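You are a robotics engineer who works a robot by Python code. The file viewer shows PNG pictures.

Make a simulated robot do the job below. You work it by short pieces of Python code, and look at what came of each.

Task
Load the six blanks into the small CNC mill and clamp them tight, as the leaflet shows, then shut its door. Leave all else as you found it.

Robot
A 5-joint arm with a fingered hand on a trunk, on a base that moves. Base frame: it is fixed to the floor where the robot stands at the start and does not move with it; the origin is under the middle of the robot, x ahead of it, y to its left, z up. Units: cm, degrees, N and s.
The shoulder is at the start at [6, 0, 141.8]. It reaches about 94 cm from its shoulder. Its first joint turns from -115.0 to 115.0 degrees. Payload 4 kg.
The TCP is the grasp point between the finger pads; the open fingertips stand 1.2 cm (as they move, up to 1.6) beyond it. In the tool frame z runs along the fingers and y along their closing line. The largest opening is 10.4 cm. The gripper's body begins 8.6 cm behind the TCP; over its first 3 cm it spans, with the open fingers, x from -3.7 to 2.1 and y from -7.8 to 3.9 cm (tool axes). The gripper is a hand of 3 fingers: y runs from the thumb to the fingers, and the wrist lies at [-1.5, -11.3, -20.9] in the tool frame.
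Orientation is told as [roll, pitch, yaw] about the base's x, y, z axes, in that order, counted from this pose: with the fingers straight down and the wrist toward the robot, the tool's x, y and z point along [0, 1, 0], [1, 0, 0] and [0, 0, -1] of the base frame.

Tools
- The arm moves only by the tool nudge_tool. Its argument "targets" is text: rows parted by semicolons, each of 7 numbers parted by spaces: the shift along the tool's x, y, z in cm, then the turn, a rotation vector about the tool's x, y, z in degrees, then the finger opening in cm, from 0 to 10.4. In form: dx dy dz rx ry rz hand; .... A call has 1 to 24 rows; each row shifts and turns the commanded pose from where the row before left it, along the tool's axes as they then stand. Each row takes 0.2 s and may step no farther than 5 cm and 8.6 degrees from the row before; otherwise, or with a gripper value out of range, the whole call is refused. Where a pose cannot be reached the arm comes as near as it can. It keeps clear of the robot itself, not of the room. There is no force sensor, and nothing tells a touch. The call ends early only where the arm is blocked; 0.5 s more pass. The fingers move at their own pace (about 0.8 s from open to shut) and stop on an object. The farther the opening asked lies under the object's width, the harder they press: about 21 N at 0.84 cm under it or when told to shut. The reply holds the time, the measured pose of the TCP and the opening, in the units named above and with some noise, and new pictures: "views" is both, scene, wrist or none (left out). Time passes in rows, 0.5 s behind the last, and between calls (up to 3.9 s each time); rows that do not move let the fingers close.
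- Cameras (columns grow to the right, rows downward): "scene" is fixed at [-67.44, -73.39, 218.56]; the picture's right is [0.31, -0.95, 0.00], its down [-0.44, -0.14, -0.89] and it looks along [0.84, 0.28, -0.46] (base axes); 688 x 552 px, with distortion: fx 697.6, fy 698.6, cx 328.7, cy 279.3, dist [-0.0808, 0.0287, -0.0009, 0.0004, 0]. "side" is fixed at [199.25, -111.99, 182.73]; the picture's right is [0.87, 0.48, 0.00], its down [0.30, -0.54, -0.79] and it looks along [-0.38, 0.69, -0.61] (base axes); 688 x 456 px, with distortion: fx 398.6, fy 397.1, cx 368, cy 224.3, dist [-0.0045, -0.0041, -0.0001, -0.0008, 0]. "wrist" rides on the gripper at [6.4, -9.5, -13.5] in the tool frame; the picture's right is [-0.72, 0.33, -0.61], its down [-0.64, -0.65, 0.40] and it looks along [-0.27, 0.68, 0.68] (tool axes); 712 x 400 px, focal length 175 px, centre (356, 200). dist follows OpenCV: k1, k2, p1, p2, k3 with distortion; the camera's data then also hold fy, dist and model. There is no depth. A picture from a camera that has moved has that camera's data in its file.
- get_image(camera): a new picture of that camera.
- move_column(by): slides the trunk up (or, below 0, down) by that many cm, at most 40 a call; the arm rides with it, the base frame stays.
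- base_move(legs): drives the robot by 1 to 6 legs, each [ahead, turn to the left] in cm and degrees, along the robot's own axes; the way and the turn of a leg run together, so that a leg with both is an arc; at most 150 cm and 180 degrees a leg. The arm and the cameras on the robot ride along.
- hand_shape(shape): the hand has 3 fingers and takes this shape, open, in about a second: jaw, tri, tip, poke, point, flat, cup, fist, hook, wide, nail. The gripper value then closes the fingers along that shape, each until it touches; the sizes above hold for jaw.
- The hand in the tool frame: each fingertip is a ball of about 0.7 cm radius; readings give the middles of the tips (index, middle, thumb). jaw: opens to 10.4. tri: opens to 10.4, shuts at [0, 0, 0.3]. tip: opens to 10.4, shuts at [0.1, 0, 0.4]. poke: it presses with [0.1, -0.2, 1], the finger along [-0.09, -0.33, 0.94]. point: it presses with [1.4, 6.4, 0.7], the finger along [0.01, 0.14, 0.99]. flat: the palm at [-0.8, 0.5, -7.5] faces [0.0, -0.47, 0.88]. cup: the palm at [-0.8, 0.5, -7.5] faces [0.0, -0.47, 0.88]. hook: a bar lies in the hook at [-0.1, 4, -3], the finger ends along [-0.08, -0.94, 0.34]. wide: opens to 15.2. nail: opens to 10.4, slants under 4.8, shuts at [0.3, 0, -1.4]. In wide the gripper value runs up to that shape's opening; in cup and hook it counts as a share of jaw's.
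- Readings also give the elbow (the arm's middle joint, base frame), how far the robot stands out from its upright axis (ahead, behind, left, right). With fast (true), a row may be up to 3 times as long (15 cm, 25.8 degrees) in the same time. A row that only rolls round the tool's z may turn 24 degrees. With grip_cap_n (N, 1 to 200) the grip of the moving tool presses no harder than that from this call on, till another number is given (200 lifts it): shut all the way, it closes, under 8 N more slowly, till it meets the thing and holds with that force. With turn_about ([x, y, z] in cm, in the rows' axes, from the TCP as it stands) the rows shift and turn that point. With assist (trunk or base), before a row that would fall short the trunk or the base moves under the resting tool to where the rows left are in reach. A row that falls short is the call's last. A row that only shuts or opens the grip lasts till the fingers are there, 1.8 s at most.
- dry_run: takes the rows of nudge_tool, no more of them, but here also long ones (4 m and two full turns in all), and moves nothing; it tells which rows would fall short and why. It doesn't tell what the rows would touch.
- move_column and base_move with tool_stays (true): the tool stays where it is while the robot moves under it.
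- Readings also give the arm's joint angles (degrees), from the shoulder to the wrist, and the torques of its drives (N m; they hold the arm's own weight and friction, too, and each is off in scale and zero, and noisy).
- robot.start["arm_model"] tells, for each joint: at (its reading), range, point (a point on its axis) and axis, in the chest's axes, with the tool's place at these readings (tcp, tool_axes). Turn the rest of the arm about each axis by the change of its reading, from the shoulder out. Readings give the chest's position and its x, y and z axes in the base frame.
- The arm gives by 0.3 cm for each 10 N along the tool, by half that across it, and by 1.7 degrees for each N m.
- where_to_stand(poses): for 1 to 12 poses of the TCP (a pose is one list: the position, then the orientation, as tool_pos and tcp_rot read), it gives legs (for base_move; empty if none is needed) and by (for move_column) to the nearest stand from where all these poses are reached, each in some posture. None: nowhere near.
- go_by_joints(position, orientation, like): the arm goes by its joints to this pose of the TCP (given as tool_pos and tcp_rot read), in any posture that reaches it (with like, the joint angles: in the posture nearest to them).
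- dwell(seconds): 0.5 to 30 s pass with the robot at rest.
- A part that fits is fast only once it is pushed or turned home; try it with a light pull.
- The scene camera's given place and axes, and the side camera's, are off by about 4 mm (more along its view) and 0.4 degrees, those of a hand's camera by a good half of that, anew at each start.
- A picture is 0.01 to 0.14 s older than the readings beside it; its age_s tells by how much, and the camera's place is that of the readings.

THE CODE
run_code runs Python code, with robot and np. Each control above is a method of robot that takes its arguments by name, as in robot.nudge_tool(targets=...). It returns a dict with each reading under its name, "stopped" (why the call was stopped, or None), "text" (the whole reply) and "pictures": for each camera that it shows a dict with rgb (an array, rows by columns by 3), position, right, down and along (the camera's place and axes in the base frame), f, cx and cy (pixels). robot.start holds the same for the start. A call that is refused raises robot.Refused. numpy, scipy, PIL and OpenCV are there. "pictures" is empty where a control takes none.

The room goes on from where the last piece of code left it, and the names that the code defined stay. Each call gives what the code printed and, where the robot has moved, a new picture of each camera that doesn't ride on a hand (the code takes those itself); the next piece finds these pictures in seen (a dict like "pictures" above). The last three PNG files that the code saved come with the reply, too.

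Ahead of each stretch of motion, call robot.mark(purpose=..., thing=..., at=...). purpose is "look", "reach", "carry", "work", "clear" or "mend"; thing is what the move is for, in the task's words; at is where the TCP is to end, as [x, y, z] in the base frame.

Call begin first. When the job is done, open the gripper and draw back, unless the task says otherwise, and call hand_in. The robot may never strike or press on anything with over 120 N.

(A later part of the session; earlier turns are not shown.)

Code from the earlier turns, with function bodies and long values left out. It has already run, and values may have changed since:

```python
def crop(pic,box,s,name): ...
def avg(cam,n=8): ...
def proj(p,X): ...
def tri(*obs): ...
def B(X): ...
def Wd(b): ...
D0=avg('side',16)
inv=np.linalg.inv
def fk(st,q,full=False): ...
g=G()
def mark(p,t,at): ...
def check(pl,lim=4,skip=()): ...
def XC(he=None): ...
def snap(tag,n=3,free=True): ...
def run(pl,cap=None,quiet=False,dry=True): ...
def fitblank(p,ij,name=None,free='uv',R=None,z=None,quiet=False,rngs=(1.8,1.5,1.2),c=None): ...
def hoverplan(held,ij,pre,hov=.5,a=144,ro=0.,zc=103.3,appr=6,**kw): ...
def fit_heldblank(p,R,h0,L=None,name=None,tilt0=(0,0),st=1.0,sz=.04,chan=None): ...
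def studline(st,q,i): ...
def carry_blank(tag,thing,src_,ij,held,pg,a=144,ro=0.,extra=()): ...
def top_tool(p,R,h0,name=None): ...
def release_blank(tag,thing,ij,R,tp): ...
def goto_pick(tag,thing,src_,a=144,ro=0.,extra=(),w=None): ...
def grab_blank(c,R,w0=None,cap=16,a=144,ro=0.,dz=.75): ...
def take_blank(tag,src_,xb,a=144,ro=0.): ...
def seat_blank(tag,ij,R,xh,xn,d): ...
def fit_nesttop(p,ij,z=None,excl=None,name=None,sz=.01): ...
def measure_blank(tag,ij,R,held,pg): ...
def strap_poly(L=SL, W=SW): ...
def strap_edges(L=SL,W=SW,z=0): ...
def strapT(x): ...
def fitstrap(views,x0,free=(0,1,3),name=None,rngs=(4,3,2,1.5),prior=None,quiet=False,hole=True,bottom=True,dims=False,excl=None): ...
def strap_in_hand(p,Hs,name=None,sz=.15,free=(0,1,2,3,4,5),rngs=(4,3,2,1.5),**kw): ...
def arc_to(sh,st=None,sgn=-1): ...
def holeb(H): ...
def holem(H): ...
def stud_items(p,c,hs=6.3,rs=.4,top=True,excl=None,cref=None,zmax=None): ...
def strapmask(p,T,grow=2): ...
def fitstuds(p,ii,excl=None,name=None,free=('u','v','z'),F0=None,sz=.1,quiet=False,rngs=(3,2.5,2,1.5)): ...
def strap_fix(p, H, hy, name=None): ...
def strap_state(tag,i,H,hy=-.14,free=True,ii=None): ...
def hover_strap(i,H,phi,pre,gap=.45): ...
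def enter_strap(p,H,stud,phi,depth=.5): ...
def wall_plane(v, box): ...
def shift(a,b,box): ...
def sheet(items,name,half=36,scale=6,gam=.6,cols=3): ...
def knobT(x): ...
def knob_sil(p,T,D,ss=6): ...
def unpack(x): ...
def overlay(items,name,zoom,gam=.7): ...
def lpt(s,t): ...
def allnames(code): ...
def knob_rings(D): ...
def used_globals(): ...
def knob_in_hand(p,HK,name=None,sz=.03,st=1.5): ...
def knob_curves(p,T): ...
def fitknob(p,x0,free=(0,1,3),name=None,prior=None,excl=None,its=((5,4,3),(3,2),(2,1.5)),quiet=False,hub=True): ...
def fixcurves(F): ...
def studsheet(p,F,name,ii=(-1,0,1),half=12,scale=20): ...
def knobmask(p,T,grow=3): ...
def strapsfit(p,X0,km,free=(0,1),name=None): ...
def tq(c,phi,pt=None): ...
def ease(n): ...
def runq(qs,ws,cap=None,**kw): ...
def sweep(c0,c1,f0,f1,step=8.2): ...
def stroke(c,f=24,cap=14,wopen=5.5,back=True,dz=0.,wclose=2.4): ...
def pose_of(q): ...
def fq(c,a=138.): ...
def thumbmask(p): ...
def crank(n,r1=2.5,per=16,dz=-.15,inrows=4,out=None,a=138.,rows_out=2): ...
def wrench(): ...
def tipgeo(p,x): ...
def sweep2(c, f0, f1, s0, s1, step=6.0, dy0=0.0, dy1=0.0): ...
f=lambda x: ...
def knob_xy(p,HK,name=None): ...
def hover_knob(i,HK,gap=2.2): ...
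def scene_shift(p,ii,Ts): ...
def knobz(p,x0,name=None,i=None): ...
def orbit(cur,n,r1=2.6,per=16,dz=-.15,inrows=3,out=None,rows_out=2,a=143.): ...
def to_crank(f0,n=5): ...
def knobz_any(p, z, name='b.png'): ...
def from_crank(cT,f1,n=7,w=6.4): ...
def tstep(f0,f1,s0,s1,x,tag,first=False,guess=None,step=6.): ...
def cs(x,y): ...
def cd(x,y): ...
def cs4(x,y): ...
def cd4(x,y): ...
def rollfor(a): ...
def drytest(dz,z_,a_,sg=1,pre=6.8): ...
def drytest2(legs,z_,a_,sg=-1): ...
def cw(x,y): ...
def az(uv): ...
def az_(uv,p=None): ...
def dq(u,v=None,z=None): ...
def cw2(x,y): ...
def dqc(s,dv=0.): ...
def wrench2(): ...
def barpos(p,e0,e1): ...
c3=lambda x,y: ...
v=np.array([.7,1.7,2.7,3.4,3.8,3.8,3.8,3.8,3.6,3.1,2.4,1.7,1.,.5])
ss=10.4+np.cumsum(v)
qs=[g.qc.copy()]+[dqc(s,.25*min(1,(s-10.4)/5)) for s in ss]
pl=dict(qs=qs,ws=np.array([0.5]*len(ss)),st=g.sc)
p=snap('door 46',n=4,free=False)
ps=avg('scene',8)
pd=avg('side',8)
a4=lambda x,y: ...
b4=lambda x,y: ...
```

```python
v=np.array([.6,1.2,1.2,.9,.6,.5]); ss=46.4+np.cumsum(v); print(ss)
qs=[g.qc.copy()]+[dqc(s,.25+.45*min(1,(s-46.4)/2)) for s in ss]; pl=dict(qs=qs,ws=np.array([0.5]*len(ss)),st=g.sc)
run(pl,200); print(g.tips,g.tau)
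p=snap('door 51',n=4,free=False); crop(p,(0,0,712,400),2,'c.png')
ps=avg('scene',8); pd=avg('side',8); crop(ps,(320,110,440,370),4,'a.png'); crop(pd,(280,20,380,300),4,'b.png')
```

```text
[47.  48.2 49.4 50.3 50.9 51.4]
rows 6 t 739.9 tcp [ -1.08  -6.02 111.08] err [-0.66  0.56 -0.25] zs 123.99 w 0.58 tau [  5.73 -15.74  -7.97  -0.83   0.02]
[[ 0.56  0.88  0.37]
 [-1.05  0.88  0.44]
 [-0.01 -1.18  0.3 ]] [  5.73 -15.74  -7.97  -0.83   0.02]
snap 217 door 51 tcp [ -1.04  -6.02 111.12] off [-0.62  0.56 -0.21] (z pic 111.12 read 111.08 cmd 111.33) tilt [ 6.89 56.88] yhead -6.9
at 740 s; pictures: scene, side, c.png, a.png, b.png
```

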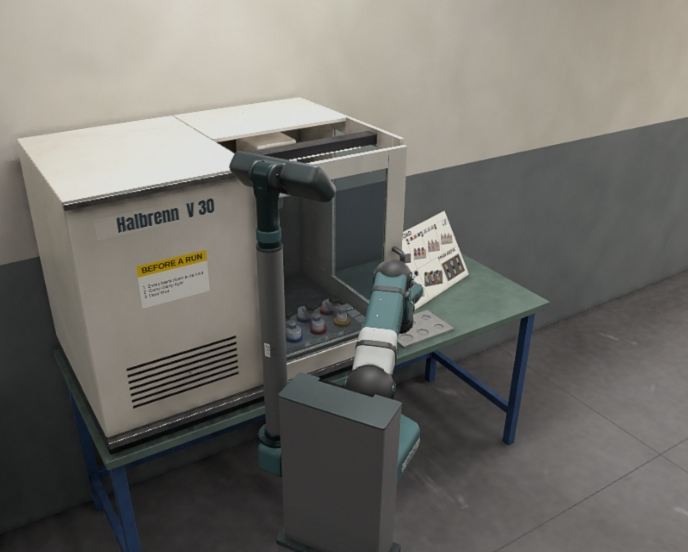

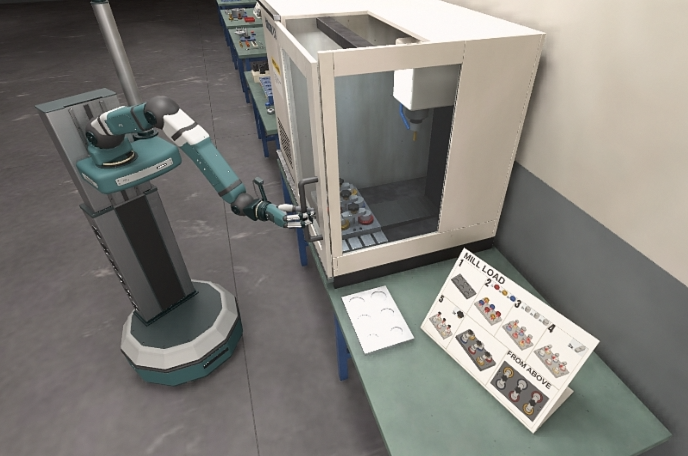

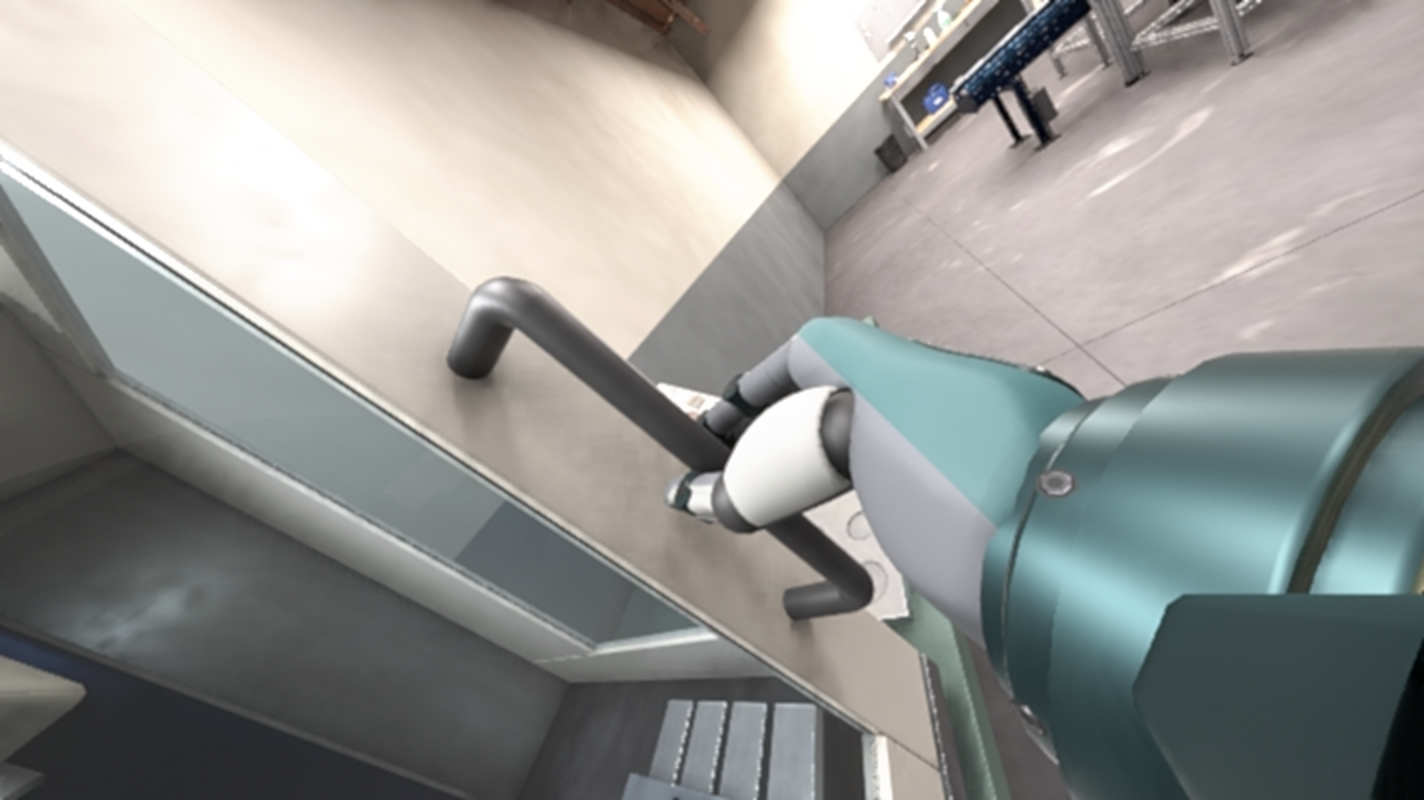

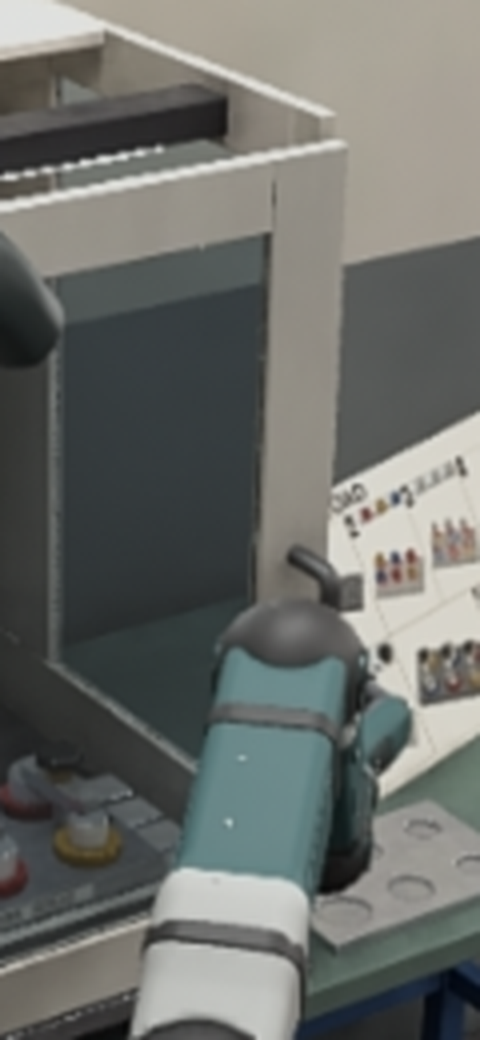

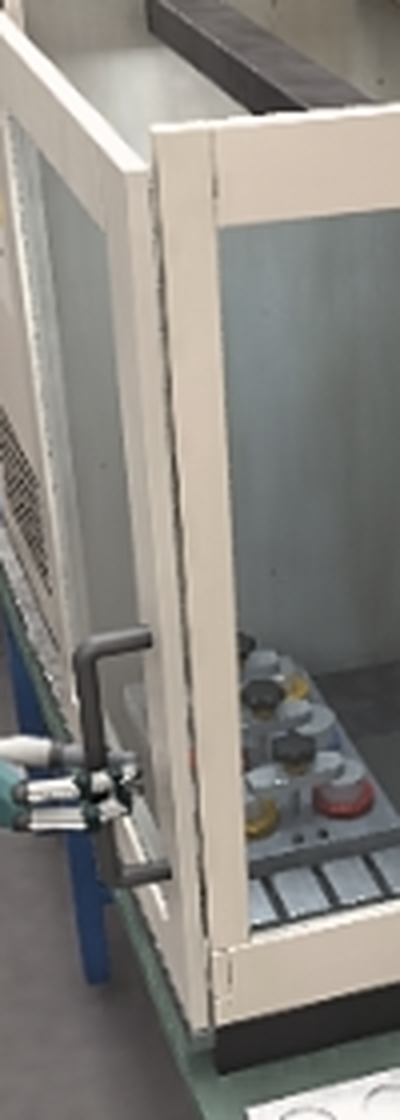

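```python
ps51,pd51,p51=ps,pd,p
qs=[g.qc.copy()]+[dqc(s,.7) for s in (51.7,52.0)]; pl=dict(qs=qs,ws=np.array([0.5]*2),st=g.sc)
run(pl,200); print(g.tips,g.tau)
p=snap('door 52',n=4,free=False)
ps=avg('scene',12); pd=avg('side',12)
import cv2
def edge_x(P,y0,y1,x0,x1):
    a=P['rgb'][y0:y1,x0:x1].astype(float).mean(2); gx=np.abs(np.diff(a,axis=1))**2; return x0+(gx*np.arange(gx.shape[1])).sum()/gx.sum()
print('door right edge px',[edge_x(P,185,215,400,411) for P in (ps51,ps)], 'px per cm', proj(ps,Wd([1,-2,140]))-proj(ps,Wd([0,-2,140])))
crop(ps,(320,110,440,370),4,'a.png'); crop(pd,(280,20,380,300),4,'b.png')
```

```text
rows 2 t 740.8 tcp [ -0.73  -6.04 111.14] err [-0.91  0.53 -0.19] zs 124.06 w 0.68 tau [ 11.56 -15.97  -9.76  -0.75   0.13]
[[ 0.56  0.88  0.37]
 [-1.05  0.88  0.44]
 [-0.08 -1.74  0.36]] [ 11.56 -15.97  -9.76  -0.75   0.13]
snap 218 door 52 tcp [ -0.78  -6.02 111.18] off [-0.96  0.56 -0.15] (z pic 111.17 read 111.14 cmd 111.33) tilt [ 7.05 56.86] yhead -7.1
door right edge px [np.float64(403.75482977168355), np.float64(403.75438297457873)] px per cm [ 2.54 -0.56]
at 741 s; pictures: scene, side, a.png, b.png
```

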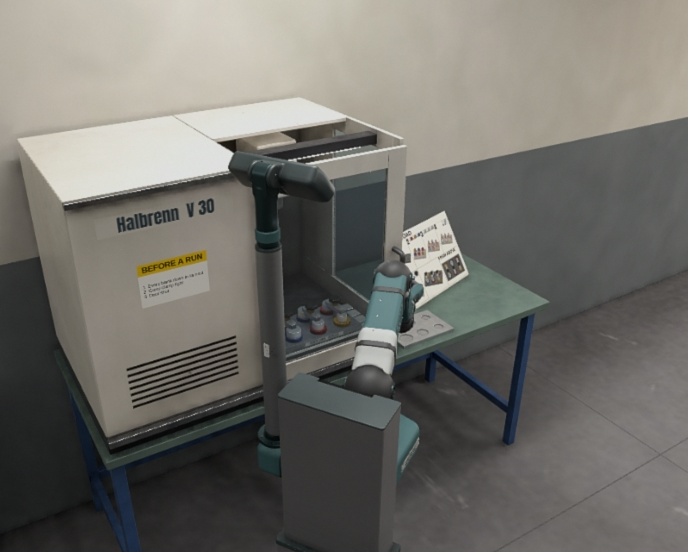

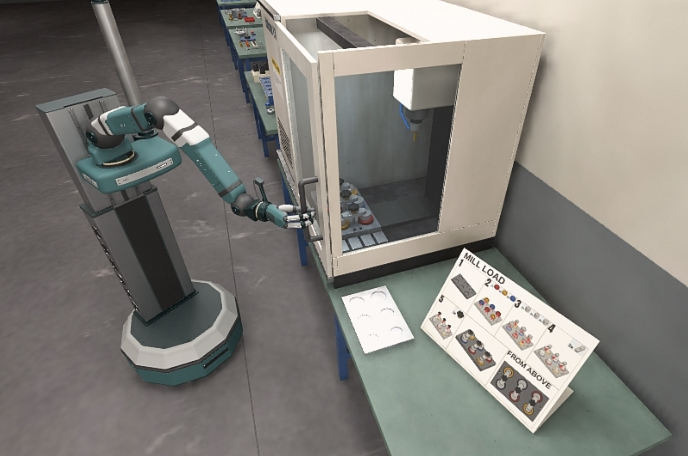

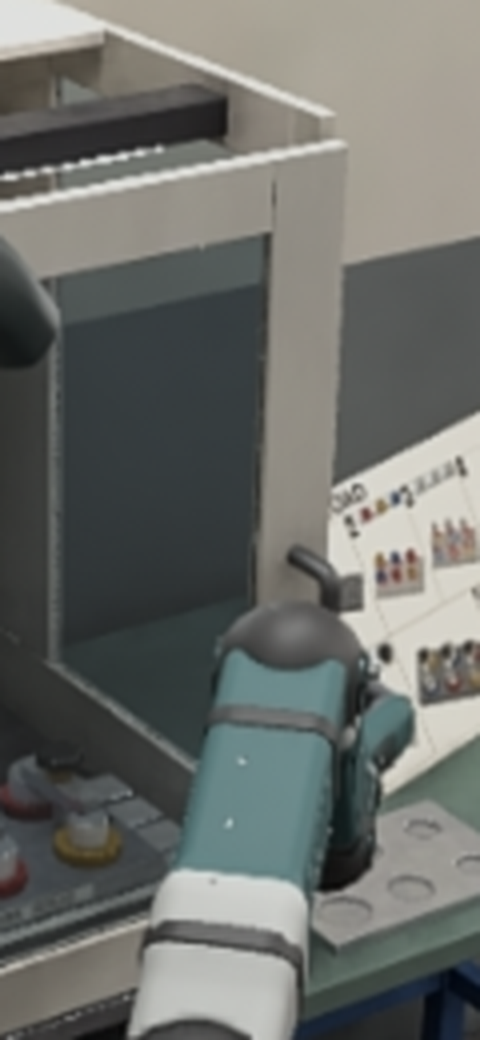

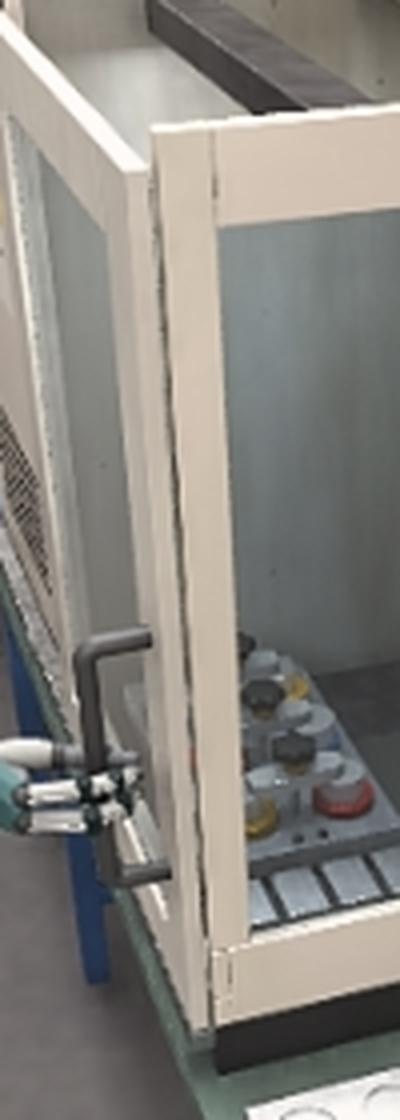

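```python
qs=[g.qc.copy(),dqc(51.6,.7),dqc(51.2,.5)]+[dqc(51.2-d*.12-d*d*.008,.5-d) for d in (1.2,3.4,6.4,9.8,13,15.6,17.2,18)]
pl=dict(qs=qs,ws=np.array([7.5]*(len(qs)-1)),st=g.sc); print(np.array(qs).round(1))
mark('clear','mill door handle',fk(g.sc,qs[-1])[:3,3])
run(pl,200); print(g.tips)
p=snap('end',n=6); crop(p,(0,0,712,400),2,'c.png')
ps=avg('scene',12); pd=avg('side',12)
print('door right edge px',[edge_x(P,185,215,400,411) for P in (ps51,ps)])
crop(ps,(220,110,460,400),4,'a.png'); crop(pd,(270,20,430,330),4,'b.png')
```

```text
[[-13.2  63.2  80.3 -53.5  90. ]
 [-13.4  62.8  81.1 -53.9  90. ]
 [-13.5  62.3  82.3 -54.6  90. ]
 [-13.   61.2  85.  -56.2  90. ]
 [-12.   59.2  89.8 -59.   90. ]
 [-10.6  56.7  96.1 -62.7  90. ]
 [ -9.   54.1 102.9 -67.   90. ]
 [ -7.5  51.8 109.1 -71.   90. ]
 [ -6.2  50.2 114.1 -74.3  90. ]
 [ -5.4  49.3 117.1 -76.4  90. ]
 [ -5.   48.9 118.5 -77.4  90. ]]
rows 10 t 743.3 tcp [ -5.48 -24.3  111.25] err [-0.12  0.52 -0.08] zs 124.05 w 7.43 tau [ -0.48 -12.21  -3.23  -1.25  -0.04]
[[ 0.6   4.37  0.37]
 [-1.11  4.51  0.39]
 [ 0.05 -4.63  0.28]]
snap 219 end tcp [ -5.52 -24.34 111.31] off [-0.16  0.49 -0.02] (z pic 111.35 read 111.25 cmd 111.33) tilt [15.17 55.25] yhead -15.4
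door right edge px [np.float64(403.75482977168355), np.float64(403.76777058116704)]
at 743 s; pictures: scene, side, c.png, a.png, b.png
```

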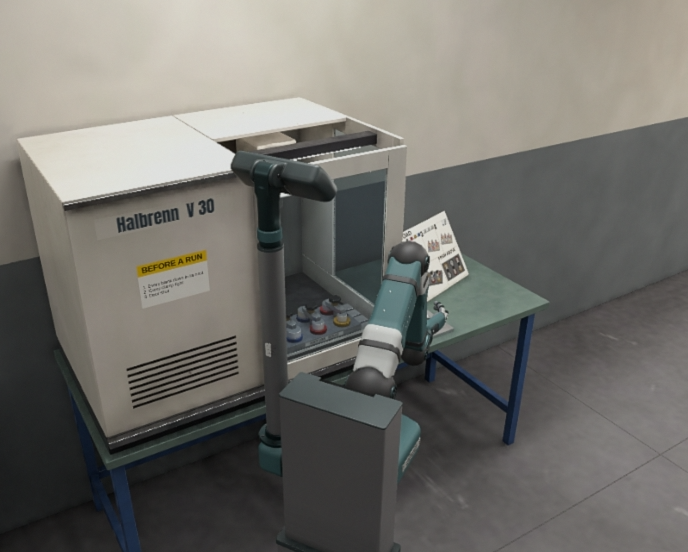

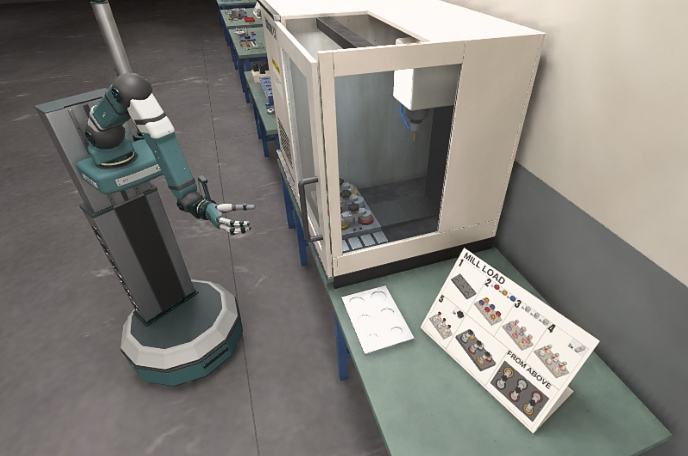

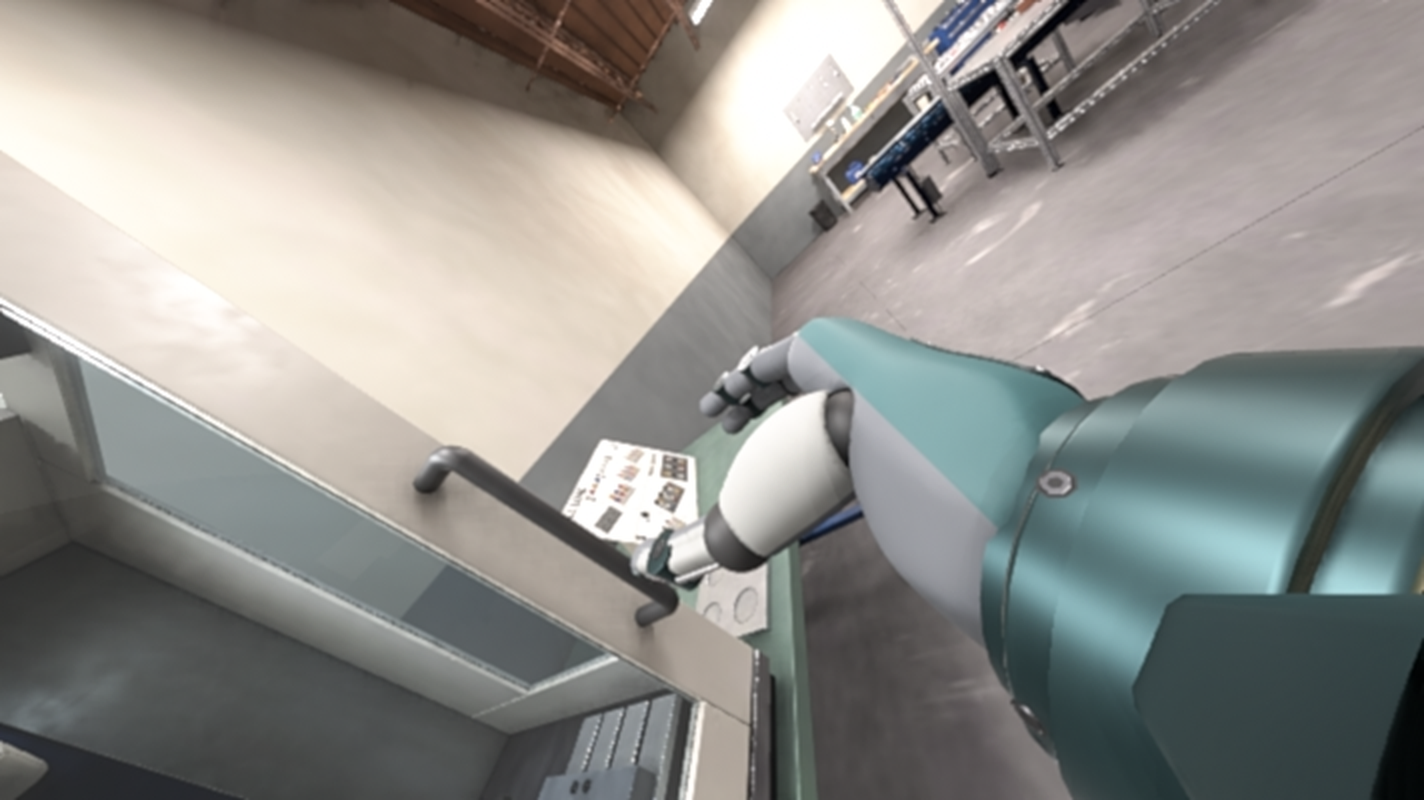

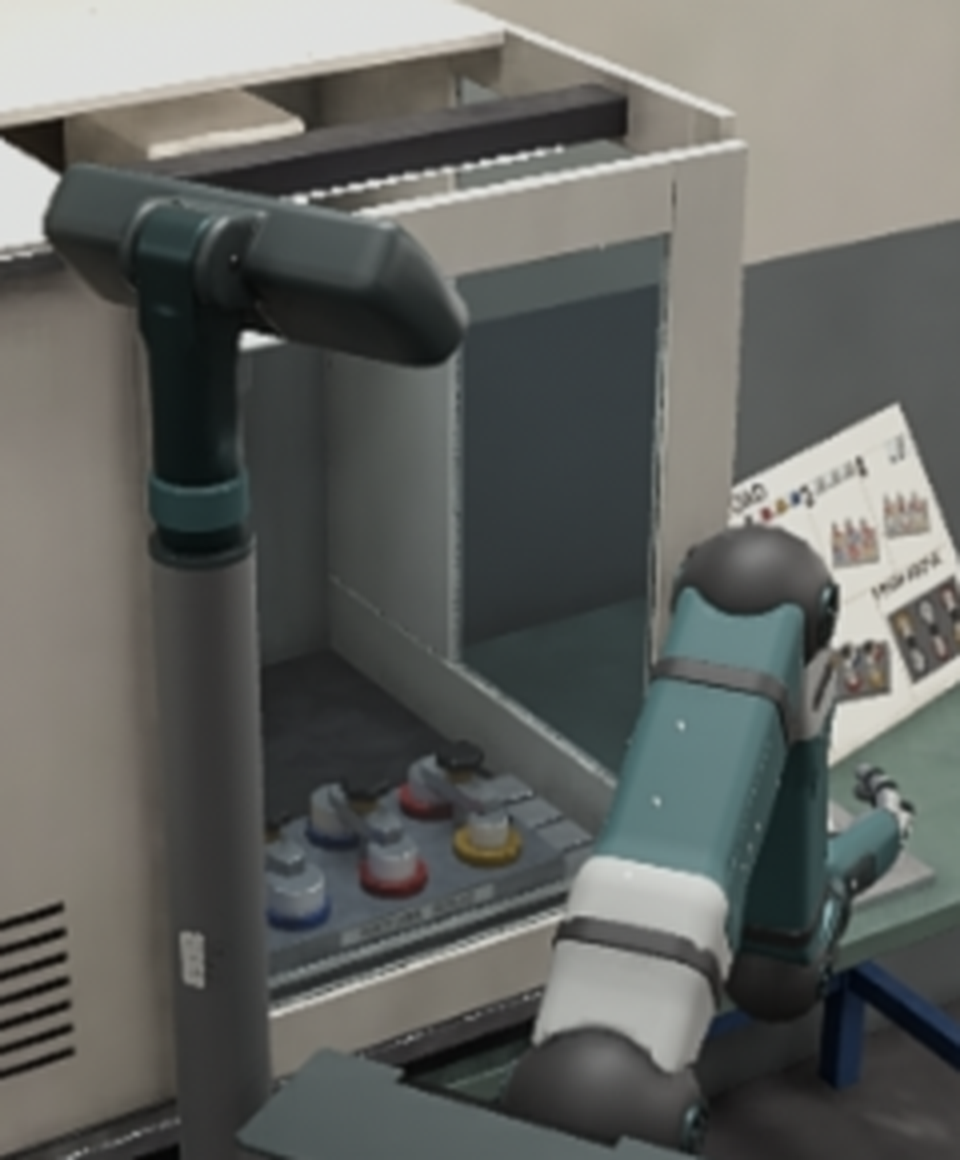

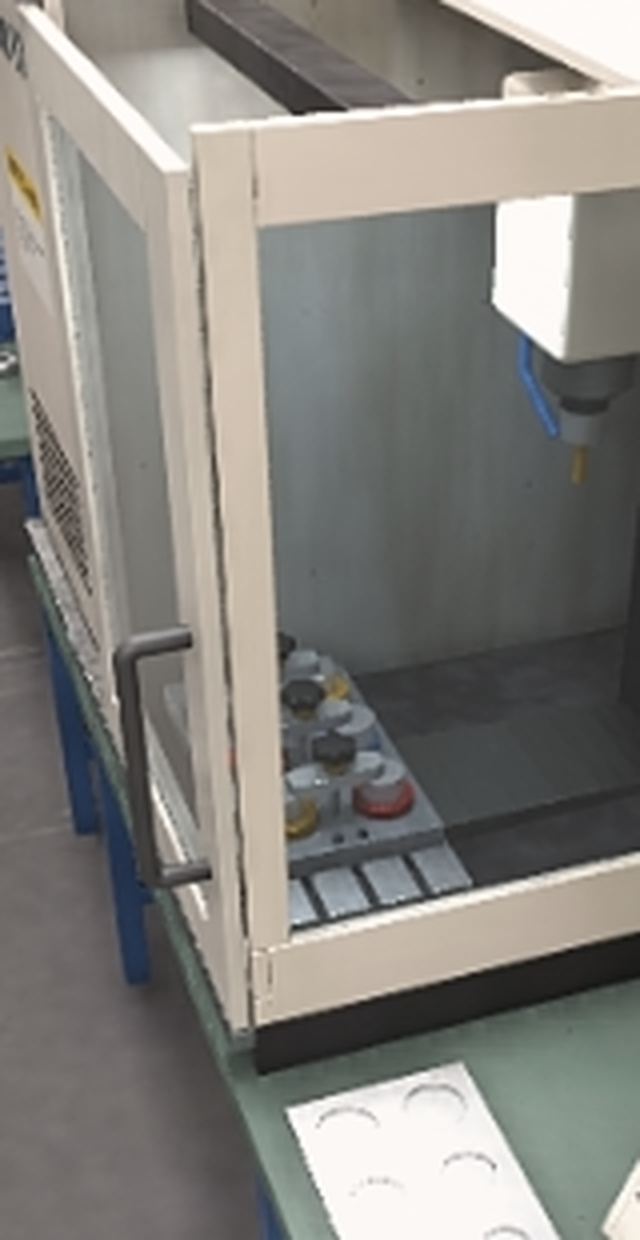

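```python
from PIL import Image
a=np.clip(D0['rgb'][200:456,300:688],0,255).astype(np.uint8); b=np.clip(pd['rgb'][200:456,300:688],0,255).astype(np.uint8)
Image.fromarray(np.vstack([a,b])).resize((388*2,512*2),Image.LANCZOS).save('a.png')
```

```text
at 743 s; pictures: a.png
```

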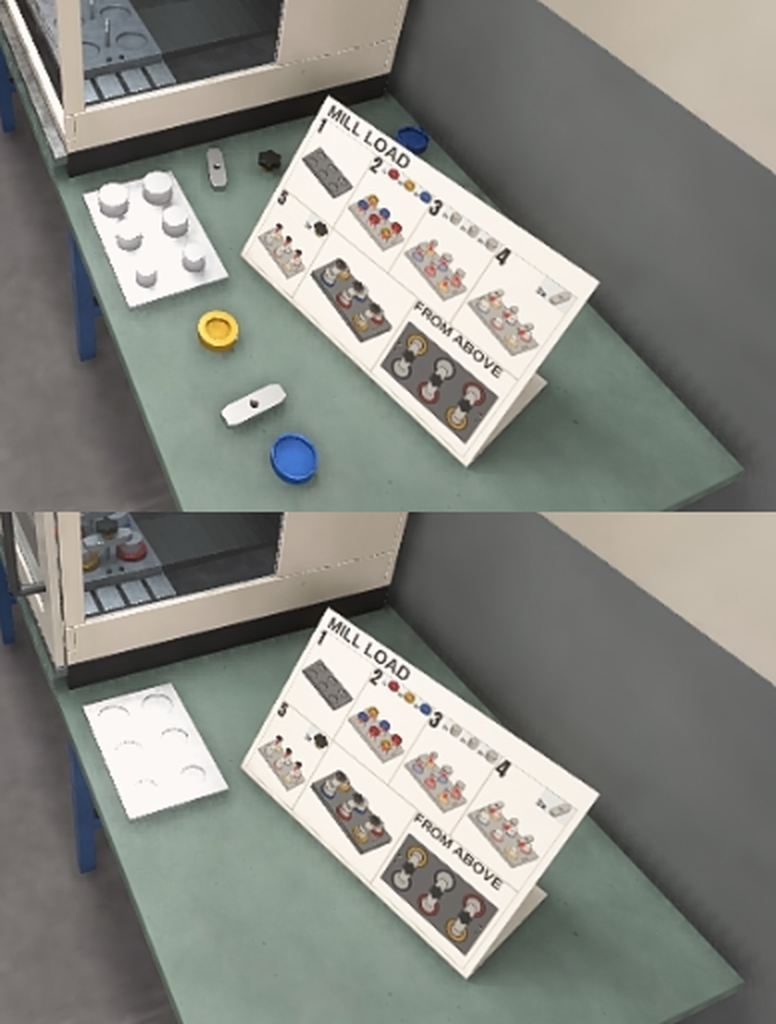

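Request:
hand_in()

```text
Handed in.
```

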